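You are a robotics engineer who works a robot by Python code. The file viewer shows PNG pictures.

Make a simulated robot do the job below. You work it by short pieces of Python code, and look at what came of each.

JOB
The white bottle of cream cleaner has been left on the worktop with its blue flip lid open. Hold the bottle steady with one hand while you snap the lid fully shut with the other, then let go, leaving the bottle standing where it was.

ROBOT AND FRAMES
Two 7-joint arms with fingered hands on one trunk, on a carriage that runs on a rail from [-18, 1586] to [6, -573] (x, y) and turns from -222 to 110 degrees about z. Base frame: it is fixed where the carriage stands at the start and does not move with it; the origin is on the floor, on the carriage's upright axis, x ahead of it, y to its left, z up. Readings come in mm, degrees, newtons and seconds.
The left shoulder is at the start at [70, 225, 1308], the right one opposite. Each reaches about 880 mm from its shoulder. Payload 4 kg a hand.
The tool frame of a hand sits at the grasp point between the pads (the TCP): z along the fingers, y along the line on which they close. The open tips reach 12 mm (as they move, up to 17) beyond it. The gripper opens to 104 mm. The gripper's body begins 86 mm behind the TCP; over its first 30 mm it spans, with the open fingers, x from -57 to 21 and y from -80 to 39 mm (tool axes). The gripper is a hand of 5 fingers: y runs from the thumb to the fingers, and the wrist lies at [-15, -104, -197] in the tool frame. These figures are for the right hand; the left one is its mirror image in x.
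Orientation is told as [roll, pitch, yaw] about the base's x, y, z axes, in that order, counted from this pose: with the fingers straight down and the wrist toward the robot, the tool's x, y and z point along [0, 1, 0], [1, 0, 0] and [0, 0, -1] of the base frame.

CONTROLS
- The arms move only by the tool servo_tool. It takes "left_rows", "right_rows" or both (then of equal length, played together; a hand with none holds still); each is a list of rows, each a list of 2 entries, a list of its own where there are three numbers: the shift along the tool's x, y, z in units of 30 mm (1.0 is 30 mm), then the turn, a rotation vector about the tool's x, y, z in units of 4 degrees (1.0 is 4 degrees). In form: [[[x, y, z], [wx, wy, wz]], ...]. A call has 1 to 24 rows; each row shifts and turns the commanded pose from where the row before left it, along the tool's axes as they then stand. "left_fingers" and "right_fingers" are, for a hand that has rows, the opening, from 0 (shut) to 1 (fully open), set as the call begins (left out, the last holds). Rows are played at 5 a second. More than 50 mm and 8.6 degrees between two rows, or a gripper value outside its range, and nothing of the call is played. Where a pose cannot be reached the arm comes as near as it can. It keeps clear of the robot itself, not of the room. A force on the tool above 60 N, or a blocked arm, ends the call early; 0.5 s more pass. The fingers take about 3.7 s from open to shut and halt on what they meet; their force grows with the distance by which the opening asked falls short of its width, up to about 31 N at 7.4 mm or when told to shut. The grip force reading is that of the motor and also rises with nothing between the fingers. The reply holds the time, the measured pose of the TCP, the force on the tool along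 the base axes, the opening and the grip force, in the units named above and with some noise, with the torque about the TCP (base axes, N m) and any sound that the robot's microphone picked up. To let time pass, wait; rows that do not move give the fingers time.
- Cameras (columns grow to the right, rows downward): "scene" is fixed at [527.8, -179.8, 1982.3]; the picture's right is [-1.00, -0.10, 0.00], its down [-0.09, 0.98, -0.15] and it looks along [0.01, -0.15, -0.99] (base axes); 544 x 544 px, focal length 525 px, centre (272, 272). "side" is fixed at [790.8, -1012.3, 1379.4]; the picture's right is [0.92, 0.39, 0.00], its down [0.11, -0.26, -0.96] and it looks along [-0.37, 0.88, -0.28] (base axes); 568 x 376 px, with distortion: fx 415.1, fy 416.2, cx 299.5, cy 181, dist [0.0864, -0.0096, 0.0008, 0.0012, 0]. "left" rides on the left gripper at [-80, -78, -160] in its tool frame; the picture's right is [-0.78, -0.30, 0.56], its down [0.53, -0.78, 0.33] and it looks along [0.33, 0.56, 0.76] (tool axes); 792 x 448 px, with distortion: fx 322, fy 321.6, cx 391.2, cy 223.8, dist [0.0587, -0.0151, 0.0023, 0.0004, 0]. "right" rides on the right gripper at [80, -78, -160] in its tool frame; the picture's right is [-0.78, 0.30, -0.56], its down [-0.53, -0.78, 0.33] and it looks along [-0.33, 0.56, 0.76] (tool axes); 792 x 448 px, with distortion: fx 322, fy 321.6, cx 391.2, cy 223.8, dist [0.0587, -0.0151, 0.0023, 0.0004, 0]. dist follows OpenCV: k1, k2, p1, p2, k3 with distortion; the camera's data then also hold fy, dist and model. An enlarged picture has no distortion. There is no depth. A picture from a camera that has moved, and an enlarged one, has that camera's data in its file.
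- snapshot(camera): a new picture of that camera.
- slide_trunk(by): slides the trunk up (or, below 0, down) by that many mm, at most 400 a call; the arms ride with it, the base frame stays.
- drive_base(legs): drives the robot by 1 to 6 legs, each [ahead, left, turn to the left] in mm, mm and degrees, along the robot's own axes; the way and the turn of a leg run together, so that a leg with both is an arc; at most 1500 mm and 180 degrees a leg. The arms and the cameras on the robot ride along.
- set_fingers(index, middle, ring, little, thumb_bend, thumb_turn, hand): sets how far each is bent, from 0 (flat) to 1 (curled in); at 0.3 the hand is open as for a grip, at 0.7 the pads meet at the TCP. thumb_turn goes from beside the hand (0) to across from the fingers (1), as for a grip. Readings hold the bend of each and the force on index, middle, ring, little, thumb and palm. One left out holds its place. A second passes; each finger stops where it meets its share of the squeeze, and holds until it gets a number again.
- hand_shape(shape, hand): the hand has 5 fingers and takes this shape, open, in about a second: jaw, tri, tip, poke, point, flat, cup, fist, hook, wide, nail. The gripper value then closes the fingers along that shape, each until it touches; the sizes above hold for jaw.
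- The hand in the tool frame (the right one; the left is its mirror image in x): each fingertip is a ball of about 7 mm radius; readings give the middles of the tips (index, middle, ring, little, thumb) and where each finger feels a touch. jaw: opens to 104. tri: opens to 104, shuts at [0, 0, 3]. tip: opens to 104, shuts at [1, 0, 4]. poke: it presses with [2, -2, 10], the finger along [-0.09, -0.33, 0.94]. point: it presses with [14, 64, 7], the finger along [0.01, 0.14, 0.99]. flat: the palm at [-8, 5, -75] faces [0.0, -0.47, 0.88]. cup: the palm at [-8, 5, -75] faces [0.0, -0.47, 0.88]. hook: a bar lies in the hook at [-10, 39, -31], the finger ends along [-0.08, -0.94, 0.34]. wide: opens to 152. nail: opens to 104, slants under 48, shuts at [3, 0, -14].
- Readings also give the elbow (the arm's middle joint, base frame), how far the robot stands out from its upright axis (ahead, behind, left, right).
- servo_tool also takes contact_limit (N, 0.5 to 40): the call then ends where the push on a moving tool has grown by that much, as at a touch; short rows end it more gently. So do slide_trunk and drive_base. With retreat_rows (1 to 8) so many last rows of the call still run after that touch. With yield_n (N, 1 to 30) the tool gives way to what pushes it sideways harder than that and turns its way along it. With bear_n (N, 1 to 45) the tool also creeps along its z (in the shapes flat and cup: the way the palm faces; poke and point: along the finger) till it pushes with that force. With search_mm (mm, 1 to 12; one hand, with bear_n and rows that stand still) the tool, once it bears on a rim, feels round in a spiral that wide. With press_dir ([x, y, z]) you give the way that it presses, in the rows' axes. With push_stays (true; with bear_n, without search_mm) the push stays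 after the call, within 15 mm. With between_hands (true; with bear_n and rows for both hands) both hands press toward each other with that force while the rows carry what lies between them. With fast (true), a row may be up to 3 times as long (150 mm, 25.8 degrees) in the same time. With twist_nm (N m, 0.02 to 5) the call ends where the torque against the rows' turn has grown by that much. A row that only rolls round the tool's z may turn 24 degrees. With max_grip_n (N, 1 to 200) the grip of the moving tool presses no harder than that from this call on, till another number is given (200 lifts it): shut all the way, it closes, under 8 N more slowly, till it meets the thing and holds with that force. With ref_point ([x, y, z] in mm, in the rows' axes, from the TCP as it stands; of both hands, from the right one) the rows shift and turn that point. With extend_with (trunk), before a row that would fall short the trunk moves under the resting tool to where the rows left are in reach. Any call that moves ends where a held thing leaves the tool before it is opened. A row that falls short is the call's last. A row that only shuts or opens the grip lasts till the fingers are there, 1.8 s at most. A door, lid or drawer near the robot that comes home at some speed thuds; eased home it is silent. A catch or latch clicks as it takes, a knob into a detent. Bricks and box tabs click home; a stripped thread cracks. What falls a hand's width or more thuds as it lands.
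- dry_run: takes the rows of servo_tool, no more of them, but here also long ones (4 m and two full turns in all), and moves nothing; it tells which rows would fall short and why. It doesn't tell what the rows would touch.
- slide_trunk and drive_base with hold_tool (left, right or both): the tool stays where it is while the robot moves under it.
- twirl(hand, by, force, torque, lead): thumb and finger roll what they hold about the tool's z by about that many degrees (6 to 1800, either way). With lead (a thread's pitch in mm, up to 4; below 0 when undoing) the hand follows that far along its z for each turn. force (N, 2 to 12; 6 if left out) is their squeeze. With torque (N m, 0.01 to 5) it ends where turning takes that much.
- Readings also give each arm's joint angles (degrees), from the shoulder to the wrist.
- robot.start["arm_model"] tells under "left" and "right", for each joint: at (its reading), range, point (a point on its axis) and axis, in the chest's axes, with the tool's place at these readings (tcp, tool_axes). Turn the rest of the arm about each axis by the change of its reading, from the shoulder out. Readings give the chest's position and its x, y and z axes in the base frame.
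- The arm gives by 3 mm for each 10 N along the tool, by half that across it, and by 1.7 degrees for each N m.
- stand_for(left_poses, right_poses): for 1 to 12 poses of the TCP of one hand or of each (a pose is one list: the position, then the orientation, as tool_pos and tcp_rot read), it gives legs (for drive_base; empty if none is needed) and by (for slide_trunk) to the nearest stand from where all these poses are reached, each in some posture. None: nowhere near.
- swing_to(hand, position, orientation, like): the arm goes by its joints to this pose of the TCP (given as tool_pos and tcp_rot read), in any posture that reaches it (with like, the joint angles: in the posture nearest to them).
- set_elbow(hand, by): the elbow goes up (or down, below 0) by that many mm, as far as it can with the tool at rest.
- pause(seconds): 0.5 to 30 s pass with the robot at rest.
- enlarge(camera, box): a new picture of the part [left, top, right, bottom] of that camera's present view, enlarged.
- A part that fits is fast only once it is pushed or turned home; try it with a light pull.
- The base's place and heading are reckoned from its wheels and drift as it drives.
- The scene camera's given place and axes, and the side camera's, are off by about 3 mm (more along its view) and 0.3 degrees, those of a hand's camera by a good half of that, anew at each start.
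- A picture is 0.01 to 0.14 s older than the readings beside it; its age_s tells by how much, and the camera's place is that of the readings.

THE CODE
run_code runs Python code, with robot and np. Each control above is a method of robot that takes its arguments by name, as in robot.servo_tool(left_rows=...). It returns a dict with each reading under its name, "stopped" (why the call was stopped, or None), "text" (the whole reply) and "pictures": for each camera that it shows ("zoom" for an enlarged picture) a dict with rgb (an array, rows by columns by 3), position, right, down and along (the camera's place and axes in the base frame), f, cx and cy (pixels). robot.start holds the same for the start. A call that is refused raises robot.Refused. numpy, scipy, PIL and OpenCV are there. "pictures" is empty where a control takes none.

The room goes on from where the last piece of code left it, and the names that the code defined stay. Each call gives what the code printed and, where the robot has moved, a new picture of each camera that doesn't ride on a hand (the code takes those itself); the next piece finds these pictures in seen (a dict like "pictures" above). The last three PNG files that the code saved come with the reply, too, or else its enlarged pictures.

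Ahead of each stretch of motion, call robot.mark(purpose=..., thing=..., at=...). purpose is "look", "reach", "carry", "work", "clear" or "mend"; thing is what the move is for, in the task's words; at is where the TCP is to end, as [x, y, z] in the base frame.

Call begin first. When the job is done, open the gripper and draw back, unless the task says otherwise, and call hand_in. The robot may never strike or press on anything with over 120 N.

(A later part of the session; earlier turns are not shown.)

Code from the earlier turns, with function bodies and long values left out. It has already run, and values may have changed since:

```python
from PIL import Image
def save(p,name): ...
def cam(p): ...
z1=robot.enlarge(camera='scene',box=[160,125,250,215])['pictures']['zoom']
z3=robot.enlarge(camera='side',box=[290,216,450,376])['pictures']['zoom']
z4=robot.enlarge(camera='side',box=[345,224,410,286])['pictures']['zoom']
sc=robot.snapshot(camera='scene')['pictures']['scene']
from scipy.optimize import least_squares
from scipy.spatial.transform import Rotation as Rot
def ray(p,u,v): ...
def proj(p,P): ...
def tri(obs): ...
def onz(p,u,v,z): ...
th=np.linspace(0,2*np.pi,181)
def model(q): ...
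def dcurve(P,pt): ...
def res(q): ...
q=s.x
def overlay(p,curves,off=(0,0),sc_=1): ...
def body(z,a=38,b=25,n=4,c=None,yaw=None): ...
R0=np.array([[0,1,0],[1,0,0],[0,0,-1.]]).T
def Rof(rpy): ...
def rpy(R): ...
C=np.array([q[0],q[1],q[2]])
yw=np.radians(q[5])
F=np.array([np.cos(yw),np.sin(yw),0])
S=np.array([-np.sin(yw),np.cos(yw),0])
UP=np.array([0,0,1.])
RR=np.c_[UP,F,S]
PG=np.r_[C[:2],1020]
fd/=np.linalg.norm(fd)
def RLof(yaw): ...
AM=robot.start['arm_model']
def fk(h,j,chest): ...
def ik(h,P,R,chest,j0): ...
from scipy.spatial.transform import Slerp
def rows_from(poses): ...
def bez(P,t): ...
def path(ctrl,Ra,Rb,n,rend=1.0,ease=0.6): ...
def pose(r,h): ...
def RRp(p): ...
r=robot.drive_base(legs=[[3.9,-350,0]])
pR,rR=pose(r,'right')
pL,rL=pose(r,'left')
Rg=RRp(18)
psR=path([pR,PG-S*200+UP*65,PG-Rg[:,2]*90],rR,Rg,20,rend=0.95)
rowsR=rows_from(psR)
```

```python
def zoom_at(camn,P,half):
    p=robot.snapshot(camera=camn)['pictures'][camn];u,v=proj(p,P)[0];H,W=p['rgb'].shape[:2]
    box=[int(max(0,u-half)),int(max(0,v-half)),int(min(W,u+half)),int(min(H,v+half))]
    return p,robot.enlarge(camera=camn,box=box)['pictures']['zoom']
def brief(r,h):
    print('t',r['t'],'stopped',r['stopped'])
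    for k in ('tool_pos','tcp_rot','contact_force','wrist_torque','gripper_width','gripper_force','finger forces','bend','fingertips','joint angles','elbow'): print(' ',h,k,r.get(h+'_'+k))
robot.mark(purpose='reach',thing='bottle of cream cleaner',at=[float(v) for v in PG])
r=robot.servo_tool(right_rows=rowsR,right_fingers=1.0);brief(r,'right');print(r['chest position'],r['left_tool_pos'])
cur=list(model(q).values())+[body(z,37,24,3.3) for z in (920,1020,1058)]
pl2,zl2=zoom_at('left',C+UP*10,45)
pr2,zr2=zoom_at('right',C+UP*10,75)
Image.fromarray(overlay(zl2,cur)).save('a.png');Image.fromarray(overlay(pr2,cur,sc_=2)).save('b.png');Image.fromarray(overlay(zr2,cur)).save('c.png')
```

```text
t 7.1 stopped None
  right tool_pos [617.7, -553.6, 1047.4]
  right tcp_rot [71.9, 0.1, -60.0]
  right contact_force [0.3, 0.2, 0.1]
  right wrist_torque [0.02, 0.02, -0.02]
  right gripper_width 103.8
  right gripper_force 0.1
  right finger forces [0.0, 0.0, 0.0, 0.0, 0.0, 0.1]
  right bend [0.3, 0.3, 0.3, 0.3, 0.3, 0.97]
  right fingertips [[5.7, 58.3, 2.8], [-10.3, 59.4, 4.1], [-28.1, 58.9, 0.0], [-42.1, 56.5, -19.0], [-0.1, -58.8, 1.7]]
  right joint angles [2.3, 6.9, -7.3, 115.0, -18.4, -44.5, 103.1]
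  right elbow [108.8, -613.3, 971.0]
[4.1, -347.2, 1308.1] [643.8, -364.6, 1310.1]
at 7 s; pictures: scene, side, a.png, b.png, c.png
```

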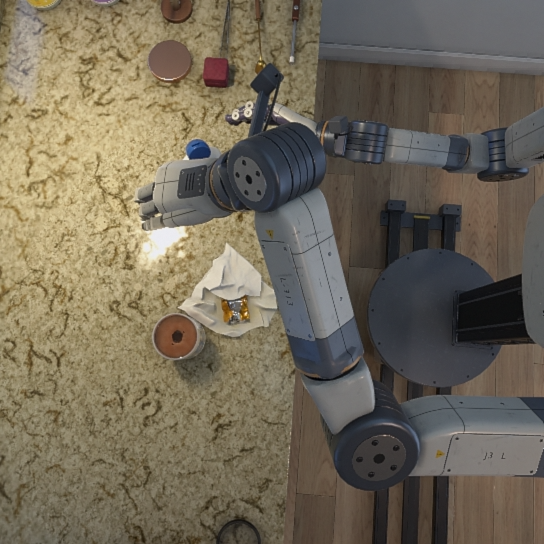

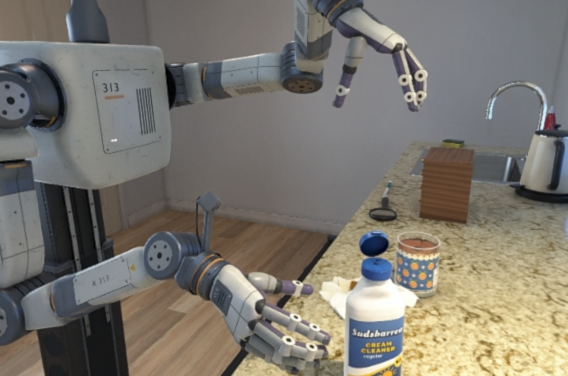

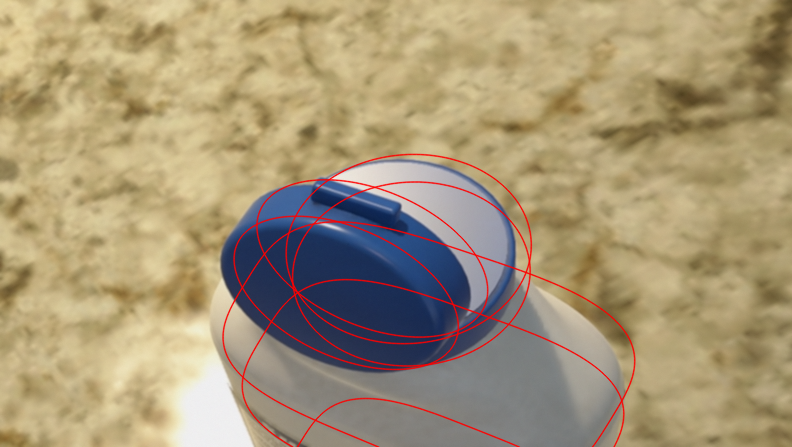

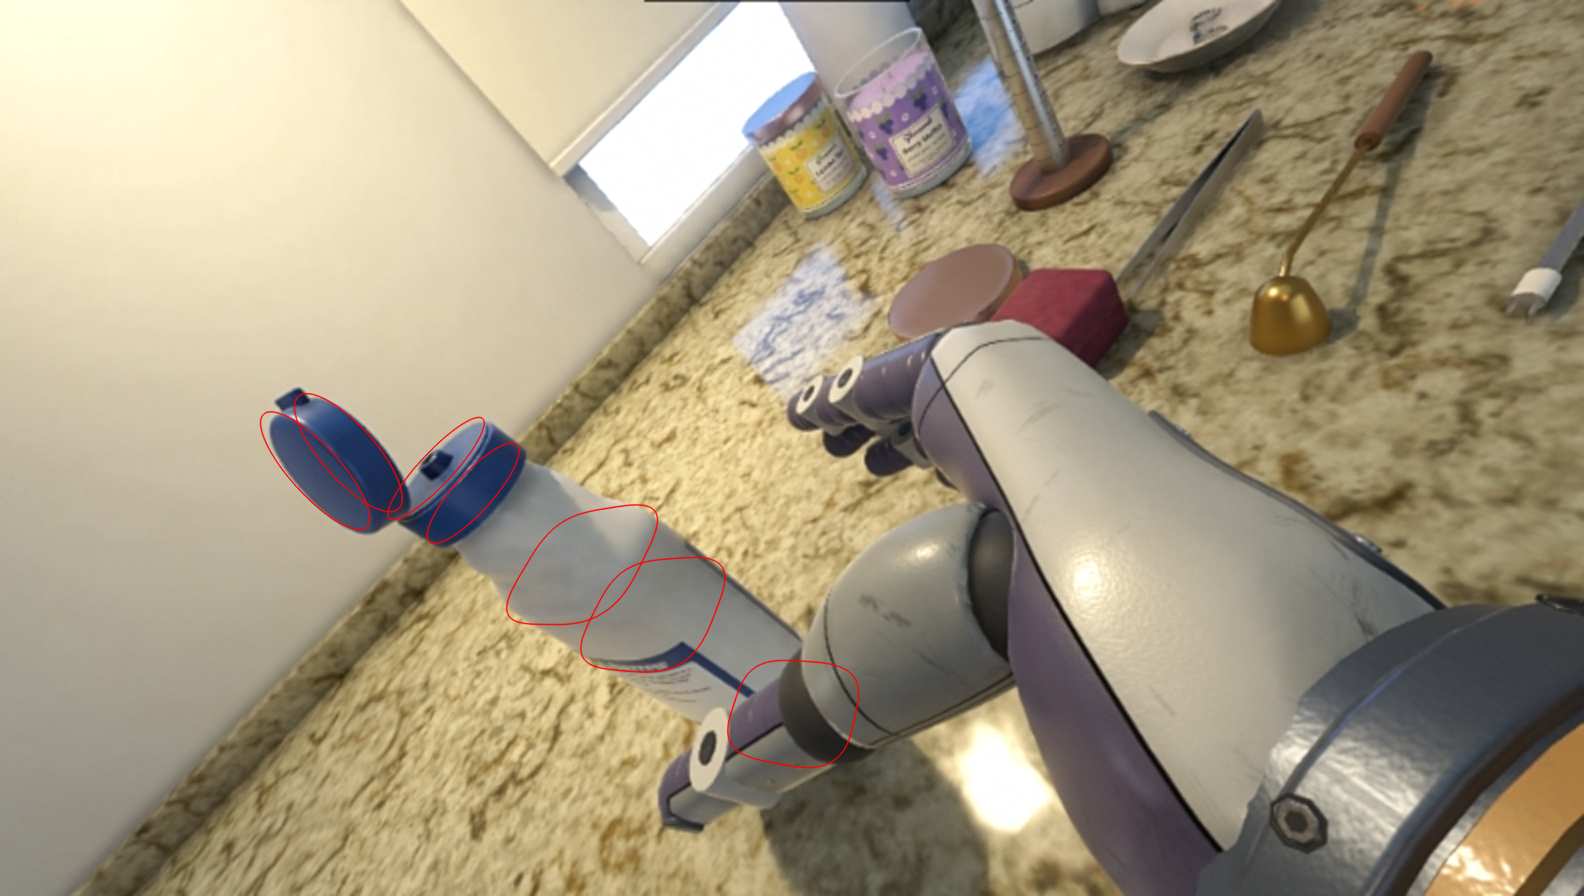

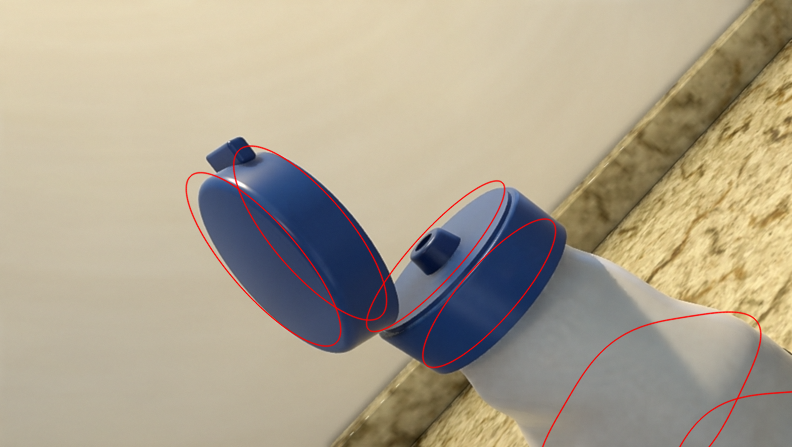

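```python
a=proj(zl2,C)[0]+[-16,4];b=proj(zr2,C)[0]+[11,6]
C2,e=tri([(zl2,*a),(zr2,*b)]);print(C2,e,(C2-C)@F,(C2-C)@S)
dF=float(np.clip((C2-C)@F*0.6,-1.5,1.5))
PG2=PG+F*dF+S*2
p0,r0=pose(r,'right')
rows=rows_from(path([p0,PG2],r0,Rg,8))
robot.mark(purpose='reach',thing='bottle of cream cleaner',at=[float(v) for v in PG2])
r=robot.servo_tool(right_rows=rows,right_fingers=0.72);brief(r,'right')
Z=[[0,0,0],[0,0,0]]
if r['stopped'] is None and max(r['right_finger forces'])<0.6:
    robot.mark(purpose='work',thing='hold the bottle steady',at=[float(v) for v in PG2])
    r=robot.servo_tool(right_rows=[Z]*6,right_fingers=0.0,max_grip_n=12);brief(r,'right')
pr3,zr3=zoom_at('right',C+UP*10,90)
save(pr3,'a.png')
zs=robot.enlarge(camera='side',box=[290,216,450,376])['pictures']['zoom']
Image.fromarray(overlay(zs,cur,q[10:12]*z3['f']/z4['f'],2)).save('b.png')
```

```text
[ 692.7 -512.1 1114.2] [0.9, 0.9] 0.2303179855182241 2.554666432416288
t 9.1 stopped None
  right tool_pos [692.3, -510.4, 1020.0]
  right tcp_rot [71.9, 0.1, -60.0]
  right contact_force [0.3, 0.4, -0.3]
  right wrist_torque [0.02, -0.04, 0.06]
  right gripper_width 75.1
  right gripper_force 0.0
  right finger forces [0.1, 0.0, 0.1, 0.1, 0.0, 0.0]
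  right bend [0.41, 0.41, 0.41, 0.41, 0.41, 0.99]
  right fingertips [[6.1, 44.9, 4.6], [-11.7, 43.8, 4.5], [-26.9, 45.1, -0.7], [-42.9, 45.9, -14.0], [-0.3, -44.8, 3.4]]
  right joint angles [16.5, 12.7, -22.5, 96.5, -29.3, -44.7, 126.0]
  right elbow [188.8, -641.6, 994.9]
t 11.8 stopped None
  right tool_pos [692.5, -510.7, 1019.8]
  right tcp_rot [71.8, 0.0, -60.0]
  right contact_force [0.2, -0.9, -0.1]
  right wrist_torque [-0.06, -0.03, 0.02]
  right gripper_width 38.6
  right gripper_force 11.8
  right finger forces [5.9, 4.1, 1.6, 1.3, 11.4, 0.0]
  right bend [0.56, 0.56, 0.56, 0.59, 0.55, 1.0]
  right fingertips [[6.4, 25.6, 4.2], [-10.7, 26.0, 4.7], [-27.5, 25.8, -0.5], [-42.3, 22.6, -11.7], [0.2, -30.0, 2.7]]
  right joint angles [16.5, 12.7, -22.5, 96.4, -29.3, -44.7, 125.8]
  right elbow [188.8, -641.6, 994.9]
at 12 s; pictures: scene, side, a.png, b.png
```

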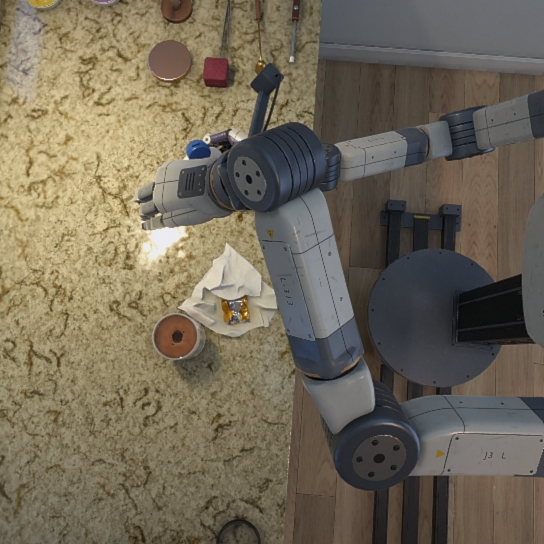

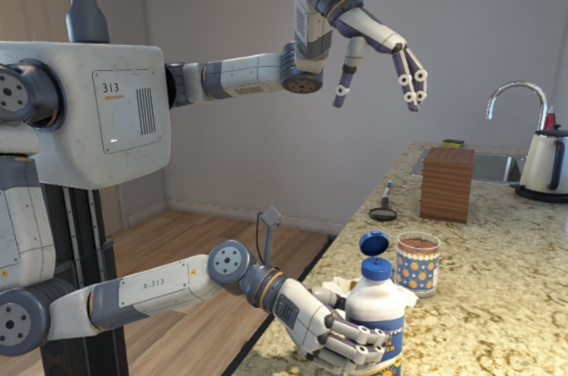

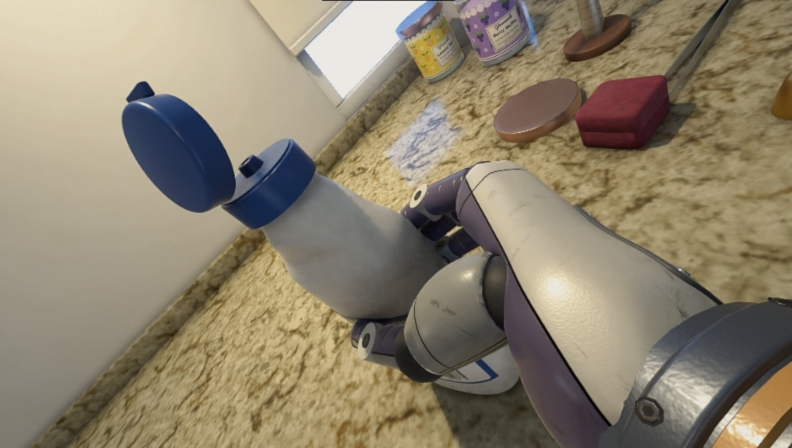

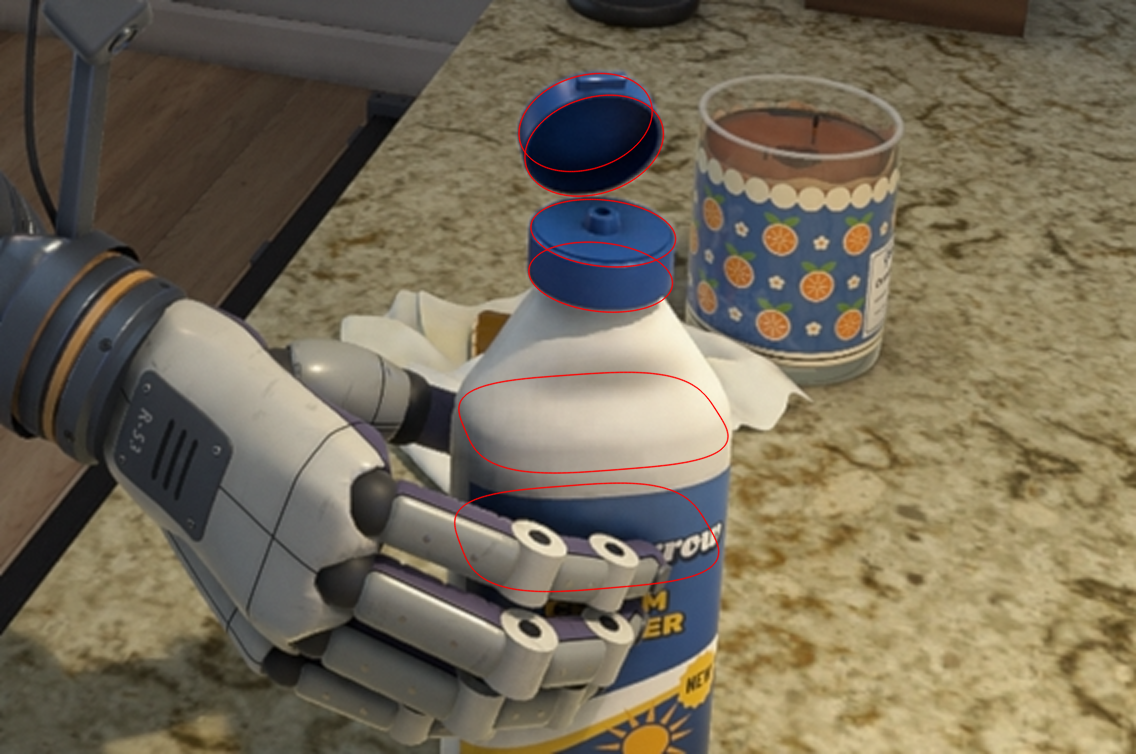

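```python
robot.mark(purpose='reach',thing='blue flip lid',at=[float(v) for v in C-F*40+UP*38])
r=robot.hand_shape(shape='poke',hand='left');brief(r,'left')
zs=robot.enlarge(camera='side',box=[300,0,460,130])['pictures']['zoom'];Image.fromarray(zs['rgb']).resize((1136,754),Image.LANCZOS).save('a.png')
pl3,zl3=zoom_at('left',C+UP*10,45);save(pl3,'b.png')
q2=q.copy();q2[:3]=[692.5,-511.3,1115]
Image.fromarray(overlay(zr3,list(model(q2).values()))).save('c.png')
```

```text
t 13.4 stopped None
  left tool_pos [643.5, -364.8, 1310.2]
  left tcp_rot [-0.1, 0.0, -0.2]
  left contact_force [0.1, 0.3, 0.6]
  left wrist_torque [-0.01, -0.02, 0.02]
  left gripper_width 0.0
  left gripper_force 0.0
  left finger forces [0.0, 0.0, 0.0, 0.0, 0.0, 0.0]
  left bend [0.7, 0.9, 0.93, 0.92, 1.0, 0.9]
  left fingertips [[-1.8, 2.3, 4.2], [10.4, -2.6, -41.3], [24.8, -7.2, -53.0], [37.5, -7.7, -56.6], [-13.6, 2.4, -35.5]]
  left joint angles [96.1, 7.2, -62.6, 73.3, 53.6, -100.1, 55.1]
  left elbow [412.1, -97.2, 1353.2]
at 13 s; pictures: scene, side, a.png, b.png, c.png
```

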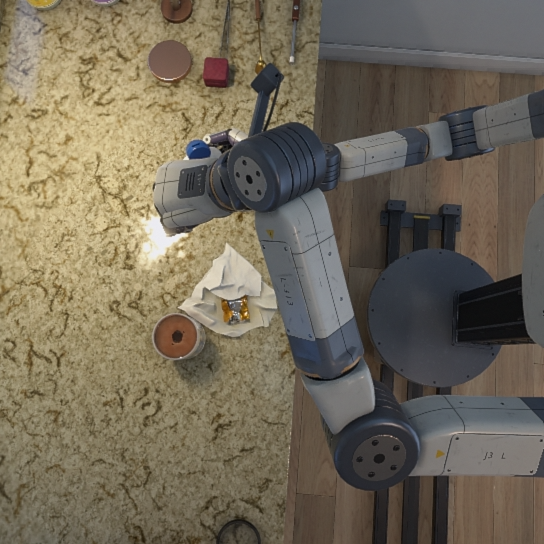

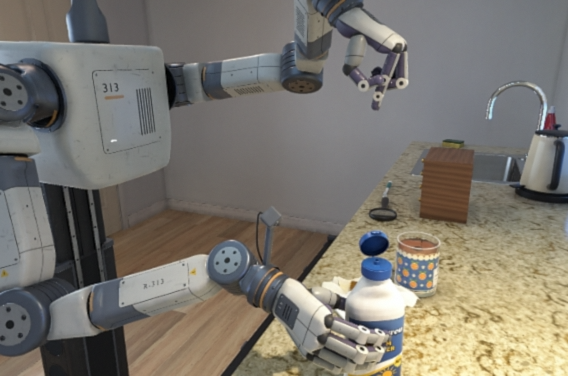

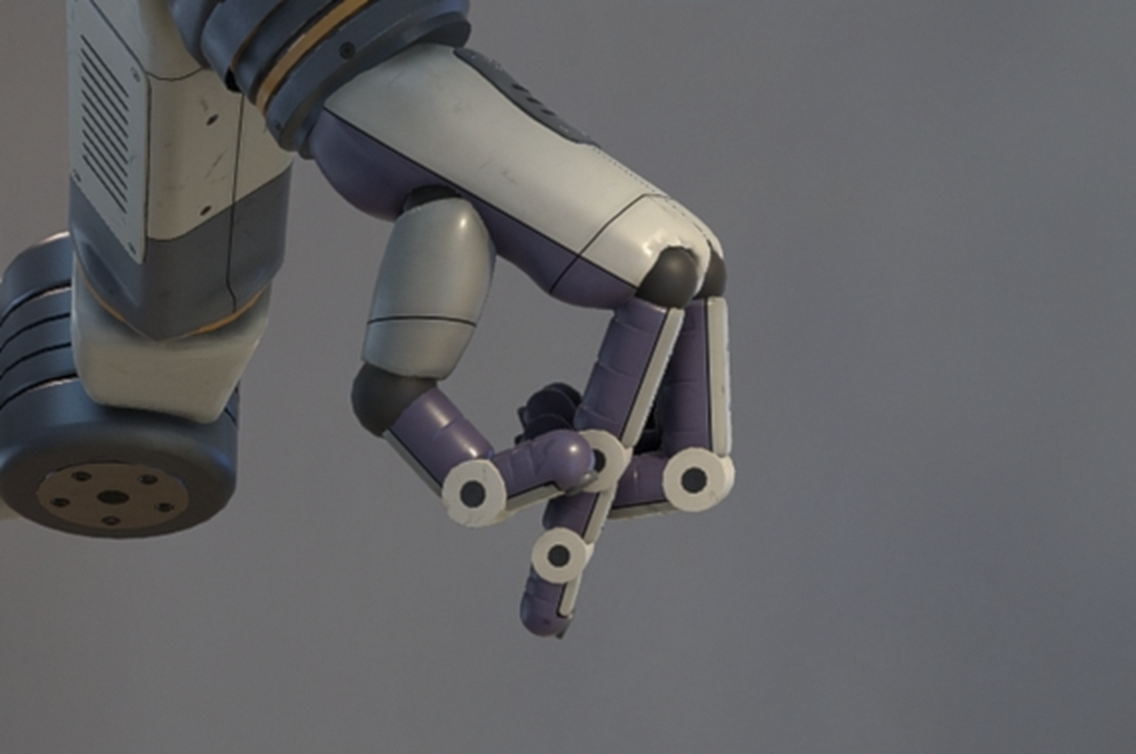

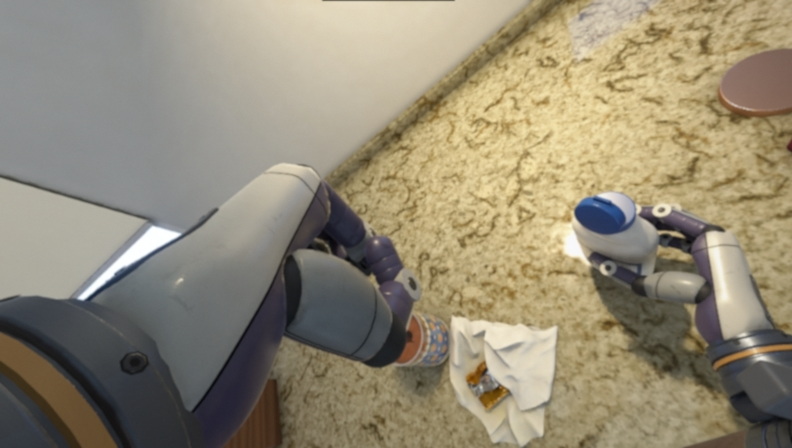

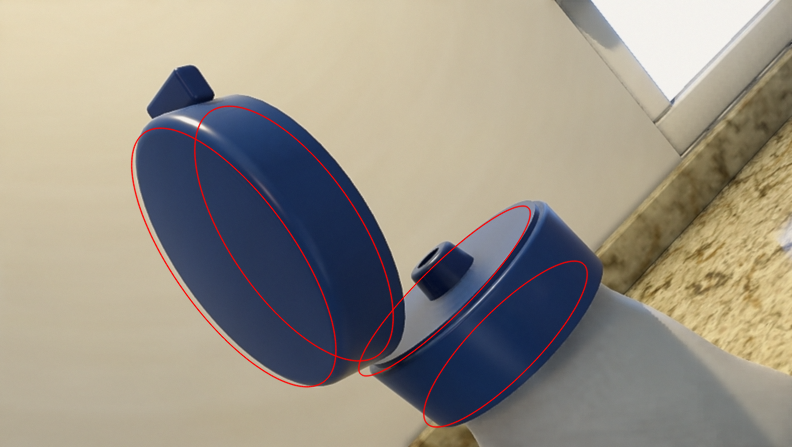

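```python
Cc=np.array([692.2,-511.6,1115.5]);tip=np.array(r['left_fingertips'][0]);RL=RLof(-48)
def tcp_for(f,z,s=0): return Cc+F*f+UP*z+S*s-RL@tip
pL,rL=pose(r,'left')
A=tcp_for(-42,34)
ps=path([pL,tcp_for(-90,50),A],rL,RL,13,rend=0.95);rows=rows_from(ps)
print(max(np.linalg.norm(a)*30 for a,b in rows),max(np.linalg.norm(b)*4 for a,b in rows))
camR=np.array(pr3['position'])
for P in (A,tcp_for(9,12)): print(P,P+RL@[-80,-78,-160],np.linalg.norm(P+RL@[-80,-78,-160]-camR))
d=robot.dry_run(left_rows=rows_from(ps+[(tcp_for(-10,32),RL),(tcp_for(9,10),RL)]))['text'];print(d)
if d.startswith('every row'):
    robot.mark(purpose='reach',thing='blue flip lid',at=[float(v) for v in A])
    r=robot.servo_tool(left_rows=rows);brief(r,'left');brief(r,'right')
    pr4,zr4=zoom_at('right',Cc+UP*20-F*15,130)
    p,R=pose(r,'left');T=p+R@np.array(r['left_fingertips'][0])
    ball=T+7*(np.outer(np.cos(th),F)+np.outer(np.sin(th),UP))
    q2[:3]=Cc
    Image.fromarray(overlay(zr4,list(model(q2).values())+[ball])).save('a.png')
    pl4,zl4=zoom_at('left',Cc+UP*20-F*15,80)
    Image.fromarray(overlay(zl4,list(model(q2).values())+[ball])).save('b.png')
```

```text
19.606868873478703 5.4200963216412115
[ 670.29 -471.26 1152.53] [ 535.49 -420.88 1284.35] 165.2334634713794
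[ 695.95 -515.33 1130.53] [ 561.16 -464.95 1262.35] 126.56344250272413
every row is in reach
left fingertips at the last pose, as now bent (base frame): [[696.0, -519.0, 1124.0], [695.0, -494.0, 1165.0], [702.0, -478.0, 1173.0], [711.0, -468.0, 1174.0], [681.0, -514.0, 1163.0]]
t 16.4 stopped None
  left tool_pos [669.2, -471.1, 1150.9]
  left tcp_rot [-5.4, -19.2, -47.0]
  left contact_force [-0.5, -0.3, 0.0]
  left wrist_torque [-0.04, 0.02, 0.01]
  left gripper_width 0.0
  left gripper_force 0.1
  left finger forces [0.0, 0.0, 0.0, 0.0, 0.1, 0.0]
  left bend [0.71, 0.93, 0.95, 0.96, 1.0, 1.0]
  left fingertips [[-1.9, 0.7, 2.3], [9.5, -3.3, -48.1], [25.8, -7.4, -54.8], [36.9, -8.3, -61.3], [-6.1, -2.2, -40.7]]
  left joint angles [72.6, 10.2, -63.1, 74.6, 61.3, -50.7, 11.9]
  left elbow [401.6, -81.9, 1215.7]
t 16.4 stopped None
  right tool_pos [692.4, -510.5, 1020.0]
  right tcp_rot [71.7, -0.2, -59.9]
  right contact_force [0.4, 0.8, 0.7]
  right wrist_torque [-0.08, -0.02, 0.0]
  right gripper_width 38.5
  right gripper_force 12.0
  right finger forces [5.9, 3.8, 1.5, 0.9, 12.0, 0.1]
  right bend [0.56, 0.55, 0.56, 0.6, 0.55, 1.0]
  right fingertips [[6.4, 25.6, 4.2], [-10.7, 26.0, 4.7], [-27.5, 25.8, -0.5], [-43.5, 22.9, -11.5], [0.2, -30.0, 2.7]]
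  right joint angles [16.6, 12.7, -22.5, 96.5, -29.3, -44.8, 125.8]
  right elbow [184.7, -639.4, 993.0]
at 16 s; pictures: scene, side, a.png, b.png
```

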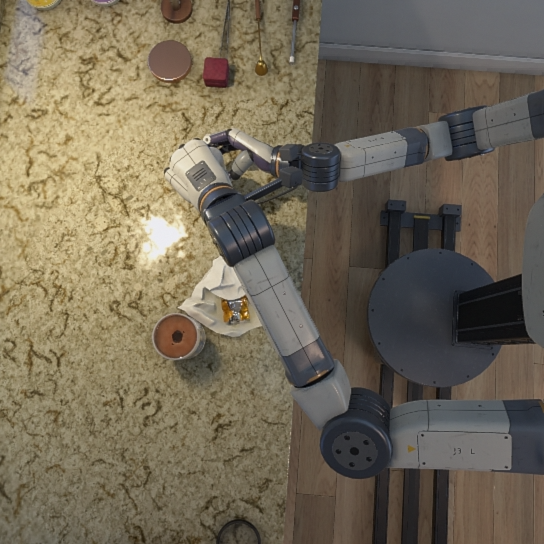

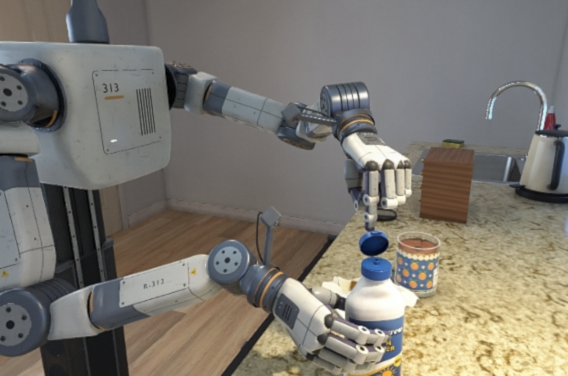

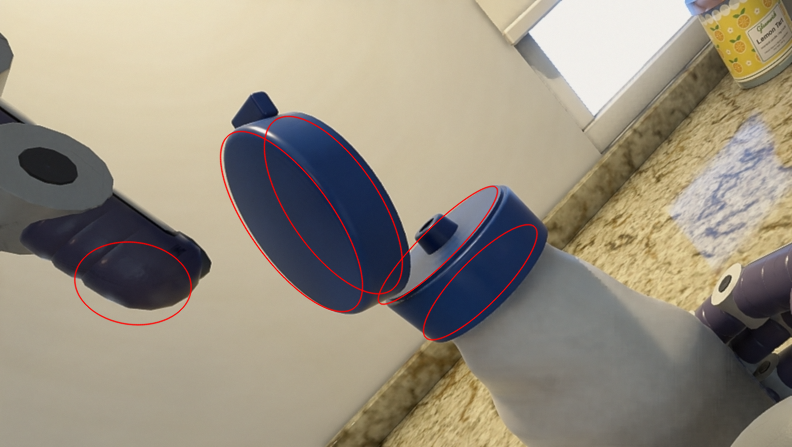

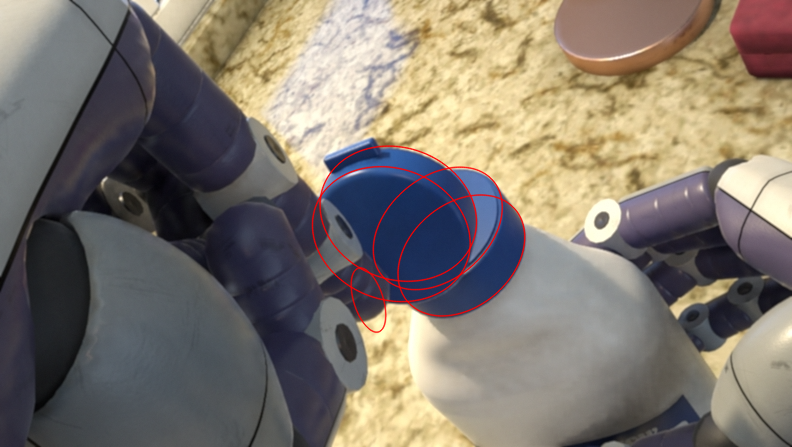

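```python
tip=np.array(r['left_fingertips'][0]);pL,rL=pose(r,'left')
wp=[(-37,33.5),(-32,33.5),(-27,33.5),(-22,33.5),(-17,33.3),(-12,32.6),(-7.5,31),(-3,28.8),(1,26),(4,23),(6,20.3),(7,18),(7.3,16.3),(7.3,14.8),(7.3,13.3),(7.3,12),(7.3,10.7),(7.3,9.4),(7.3,8.2),(7.3,7)]
rows=rows_from([(pL,rL)]+[(tcp_for(f,z),rL) for f,z in wp])
robot.mark(purpose='work',thing='snap the blue flip lid shut',at=[float(v) for v in tcp_for(7.3,14)])
r=robot.servo_tool(left_rows=rows,contact_limit=20);print(r['text'])
p,R=pose(r,'left');T=p+R@np.array(r['left_fingertips'][0]);print((T-Cc)@F,(T-Cc)@S,(T-Cc)[2])
pr5,zr5=zoom_at('right',Cc+UP*5,80);save(zr5,'a.png')
zs=robot.enlarge(camera='side',box=[345,224,410,286])['pictures']['zoom'];Image.fromarray(zs['rgb']).resize((1136,754),Image.LANCZOS).save('b.png')
```

```text
t: 20.9
left_tool_pos: [697.2, -515.5, 1131.7]
left_tcp_rot: [-5.4, -20.0, -47.0]
left_contact_force: [0.0, -0.6, 10.5]
left_wrist_torque: [-0.06, -0.02, 0.02]
left_gripper_width: 0.0
left_gripper_force: 0.1
left_shape: poke
left_bend: [0.71, 0.93, 0.95, 0.96, 1.0, 1.0]
left_finger forces: [10.9, 0.0, 0.1, 0.0, 0.1, 0.0]
left_fingertips: [[-3.3, -0.3, 2.7], [9.5, -3.3, -48.1], [25.8, -7.4, -54.8], [36.9, -8.3, -61.3], [-6.1, -2.2, -40.7]]
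left_touch: [[-1.8, 1.8, 9.0], -, -, -, -]
left_joint angles: [73.2, 0.8, -63.3, 59.8, 62.0, -45.7, 5.6]
left_elbow: [406.2, -134.9, 1216.3]
right_tool_pos: [691.9, -510.4, 1020.0]
right_tcp_rot: [71.7, -0.2, -59.9]
right_contact_force: [2.0, -1.2, 0.2]
right_wrist_torque: [-0.02, -0.07, 0.01]
right_gripper_width: 38.1
right_gripper_force: 12.4
right_shape: jaw
right_bend: [0.56, 0.56, 0.56, 0.6, 0.55, 1.0]
right_finger forces: [5.8, 4.3, 1.5, 1.6, 11.7, 0.0]
right_fingertips: [[6.4, 25.6, 4.2], [-10.4, 26.0, 3.9], [-27.5, 25.8, -0.5], [-43.5, 22.9, -11.5], [0.2, -30.0, 2.7]]
right_touch: [[6.0, 20.0, 3.3], [-9.7, 20.7, 4.2], [-28.7, 19.4, 0.4], [-43.0, 18.1, -11.2], [0.5, -24.7, 2.8]]
right_joint angles: [16.6, 12.6, -22.5, 96.3, -29.4, -44.7, 125.9]
right_elbow: [184.7, -639.4, 993.0]
left joints allow a turn about the tool's z of: [40.0, -80.0]
trunk travel left (down, up): [-803.0, 137.0]
robot x, y, heading: [3.3, -349.0, -0.2]
stands out: [743.0, 228.0, 2155.0, 448.0]
chest position: [2.2, -347.4, 1308.4]
chest axes: [[1.0, -0.0032, 0.0009], [0.0032, 1.0, -0.0001], [-0.0009, 0.0001, 1.0]]
heard: click
7.187677076298006 -0.9762889123964389 13.86331246050031
at 21 s; pictures: scene, side, a.png, b.png
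```

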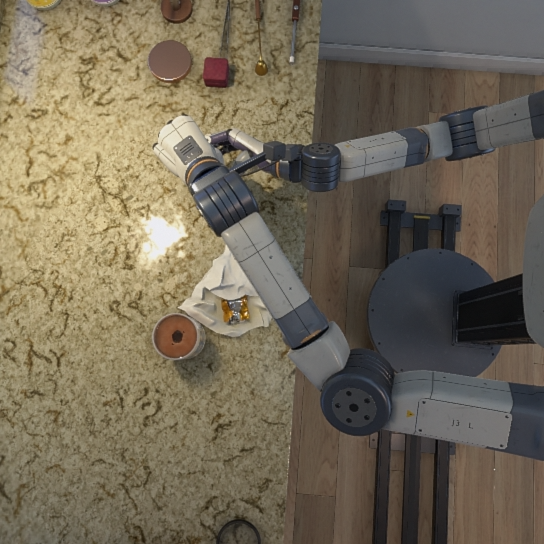

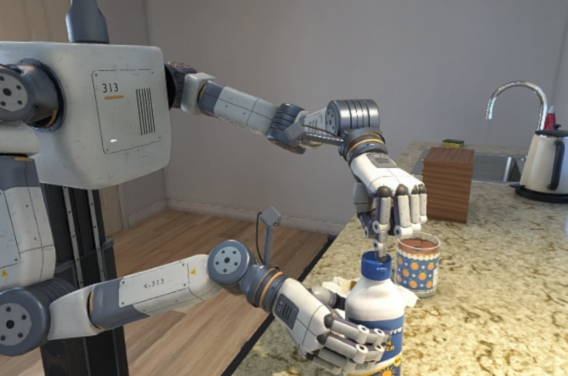

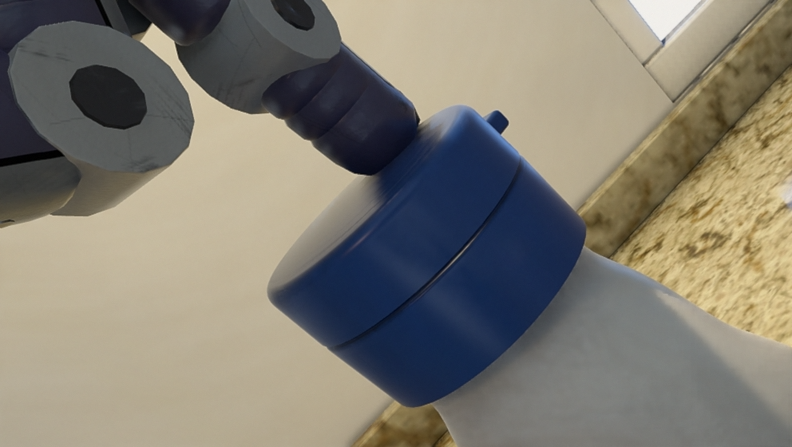

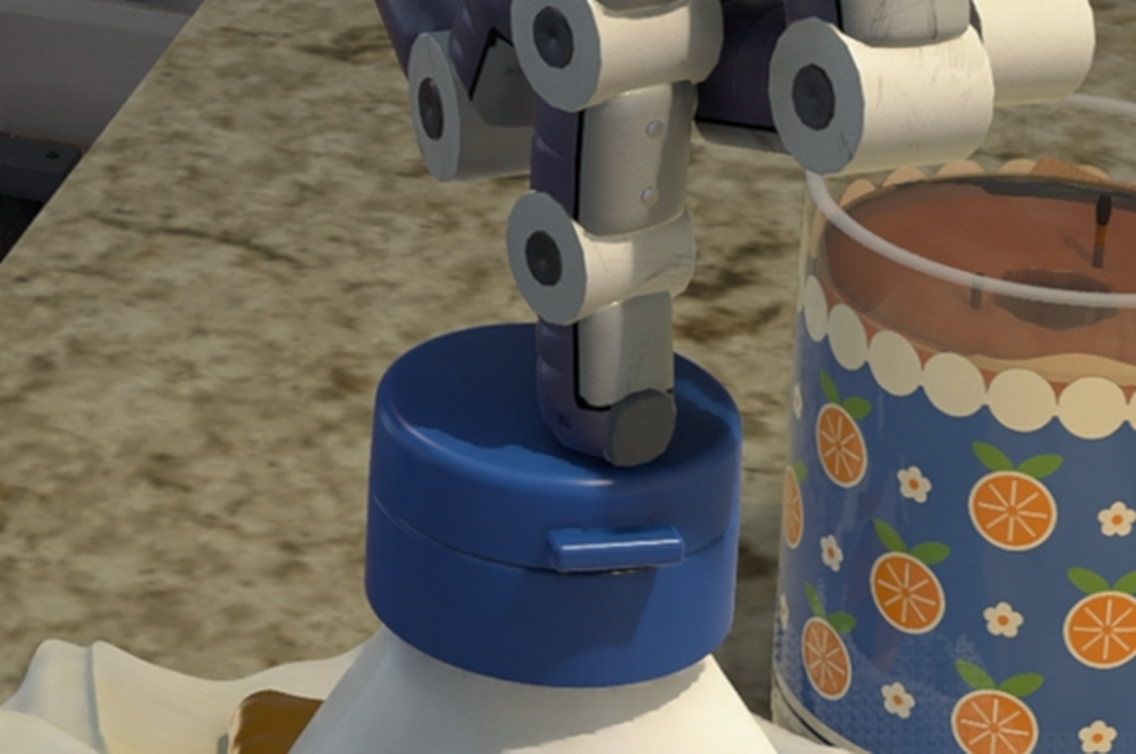

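```python
pL,rL=pose(r,'left')
E=pL+UP*130+np.array([-50,130,0])
rows=rows_from(path([pL,pL+UP*85,E],rL,rL,11))
d=robot.dry_run(left_rows=rows)['text'];print(d)
robot.mark(purpose='clear',thing='blue flip lid',at=[float(v) for v in E])
r=robot.servo_tool(left_rows=rows);brief(r,'left');brief(r,'right');print([l for l in r['text'].split('\n') if 'heard' in l])
pr6,zr6=zoom_at('right',Cc+UP*5,80);save(zr6,'a.png')
zs=robot.enlarge(camera='side',box=[345,224,410,286])['pictures']['zoom'];Image.fromarray(zs['rgb']).resize((1136,754),Image.LANCZOS).save('b.png')
```

```text
every row is in reach
left fingertips at the last pose, as now bent (base frame): [[646.0, -389.0, 1254.0], [646.0, -365.0, 1299.0], [655.0, -349.0, 1304.0], [662.0, -339.0, 1308.0], [636.0, -376.0, 1295.0]]
t 23.5 stopped None
  left tool_pos [648.6, -387.5, 1255.2]
  left tcp_rot [-5.5, -19.4, -47.0]
  left contact_force [0.3, 0.2, -0.2]
  left wrist_torque [0.03, 0.0, 0.0]
  left gripper_width 0.0
  left gripper_force 0.0
  left finger forces [0.0, 0.0, 0.0, 0.1, 0.0, 0.0]
  left bend [0.71, 0.93, 0.95, 0.96, 1.0, 1.0]
  left fingertips [[-2.7, 1.4, 3.5], [9.5, -3.3, -48.1], [25.8, -7.4, -54.8], [36.9, -8.3, -61.3], [-6.1, -2.2, -40.7]]
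  left joint angles [79.2, 21.4, -56.3, 85.6, 70.8, -61.9, 11.8]
  left elbow [396.3, -16.2, 1259.9]
t 23.5 stopped None
  right tool_pos [692.2, -510.5, 1020.2]
  right tcp_rot [71.7, -0.2, -59.9]
  right contact_force [0.0, -0.4, 0.1]
  right wrist_torque [-0.02, -0.05, 0.01]
  right gripper_width 37.5
  right gripper_force 12.2
  right finger forces [5.7, 4.0, 1.2, 1.1, 12.2, 0.0]
  right bend [0.56, 0.56, 0.56, 0.6, 0.55, 1.0]
  right fingertips [[6.4, 25.6, 4.2], [-12.1, 25.6, 4.5], [-27.3, 25.8, -0.2], [-43.5, 22.9, -11.5], [0.2, -30.0, 2.7]]
  right joint angles [16.5, 12.7, -22.5, 96.5, -29.3, -44.7, 125.8]
  right elbow [186.0, -642.2, 996.7]
[]
at 24 s; pictures: scene, side, a.png, b.png
```

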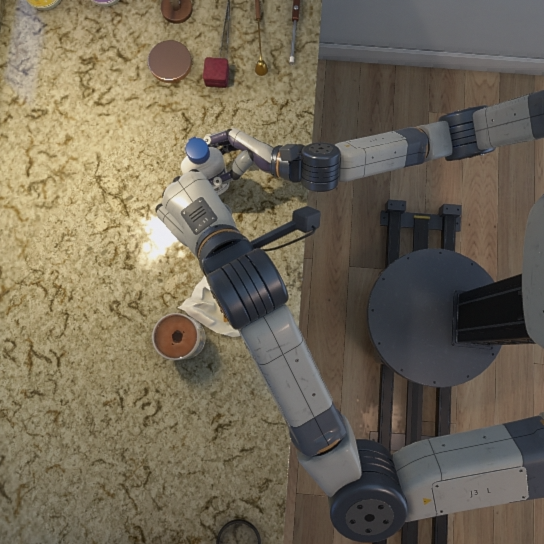

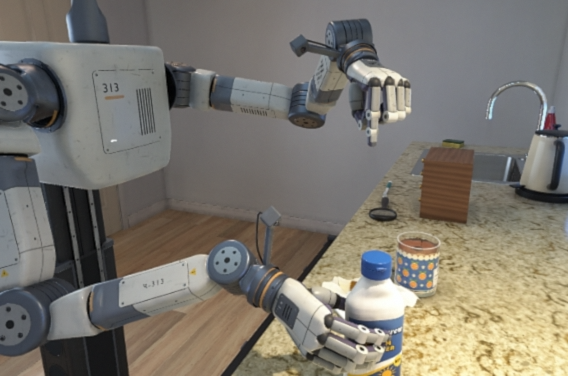

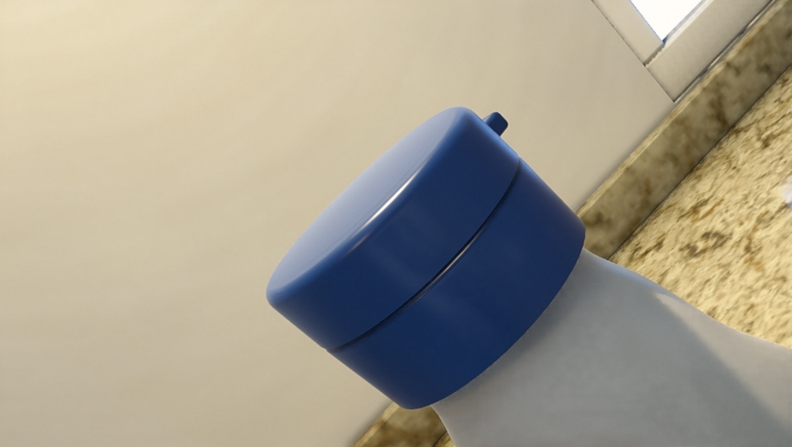

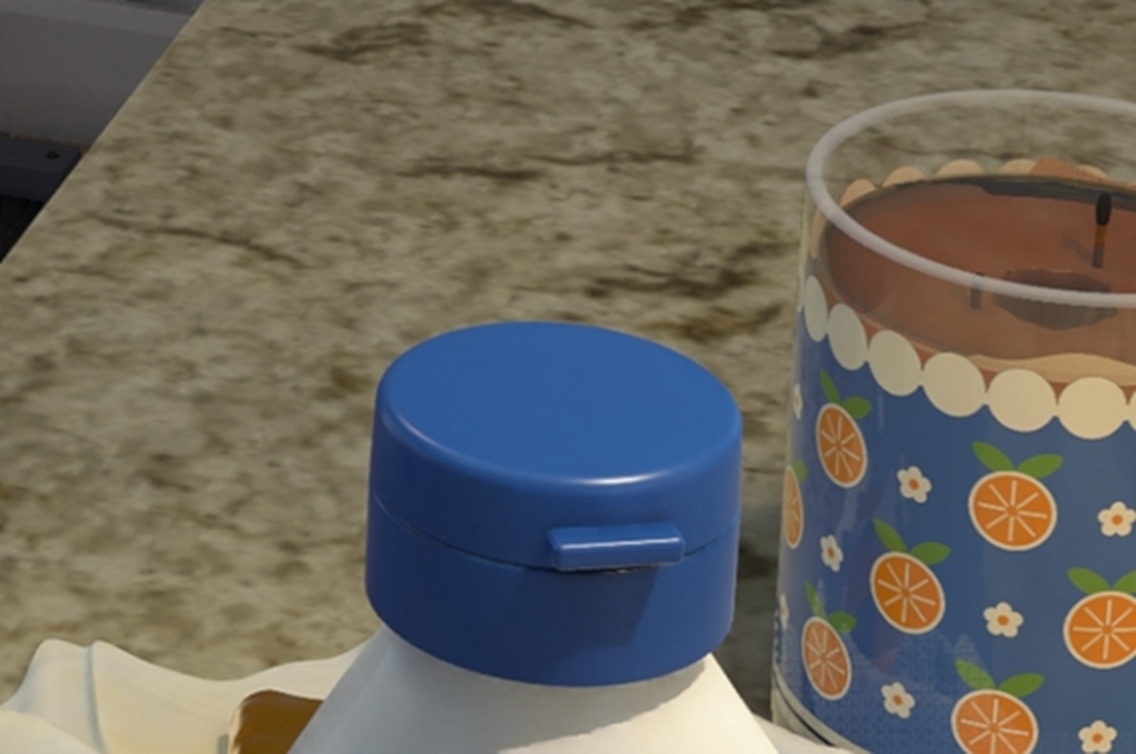

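```python
pR,rR=pose(r,'right')
E=pR-rR[:,2]*165+UP*15
rows=rows_from(path([pR,pR-rR[:,2]*100,E],rR,rR,11))
d=robot.dry_run(right_rows=rows)['text'];print(d)
robot.mark(purpose='clear',thing='bottle of cream cleaner',at=[float(v) for v in E])
r=robot.servo_tool(right_rows=[Z],right_fingers=0.85);print(r['right_gripper_width'],r['right_finger forces'],r['stopped'])
if r['right_gripper_width']>62 and max(r['right_finger forces'])<0.6 and d.startswith('every row'):
    r=robot.servo_tool(right_rows=rows,right_fingers=1.0)
brief(r,'right');print([l for l in r['text'].split('\n') if 'heard' in l])
za=robot.enlarge(camera='scene',box=[160,125,250,215])['pictures']['zoom']
Image.fromarray(np.hstack([z1['rgb'],za['rgb']])).save('a.png')
zb=robot.enlarge(camera='side',box=[290,216,450,376])['pictures']['zoom']
Image.fromarray(np.hstack([z3['rgb'],zb['rgb']])).save('b.png')
pr7,zr7=zoom_at('right',Cc,50);Image.fromarray(np.vstack([pr7['rgb'],zr7['rgb']])).save('c.png')
```

```text
every row is in reach
right fingertips at the last pose, as now bent (base frame): [[573.0, -611.0, 1090.0], [568.0, -613.0, 1073.0], [562.0, -619.0, 1060.0], [546.0, -624.0, 1049.0], [543.0, -565.0, 1085.0]]
88.6 [0.0, 0.0, 0.1, 0.1, 0.0, 0.0] None
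t 27.8 stopped None
  right tool_pos [556.1, -593.7, 1086.9]
  right tcp_rot [71.6, 0.1, -59.9]
  right contact_force [-0.6, 0.7, 0.7]
  right wrist_torque [-0.04, 0.02, 0.02]
  right gripper_width 98.3
  right gripper_force 0.1
  right finger forces [0.1, 0.1, 0.0, 0.0, 0.0, 0.0]
  right bend [0.31, 0.3, 0.3, 0.32, 0.33, 0.98]
  right fingertips [[5.1, 56.8, 2.9], [-11.4, 59.4, 3.3], [-26.6, 60.0, 0.3], [-41.5, 55.2, -18.8], [0.7, -58.8, 2.2]]
  right joint angles [-2.9, 30.0, -12.0, 129.7, -15.4, -55.1, 122.2]
  right elbow [75.6, -739.8, 1011.9]
[]
at 28 s; pictures: scene, side, a.png, b.png, c.png
```

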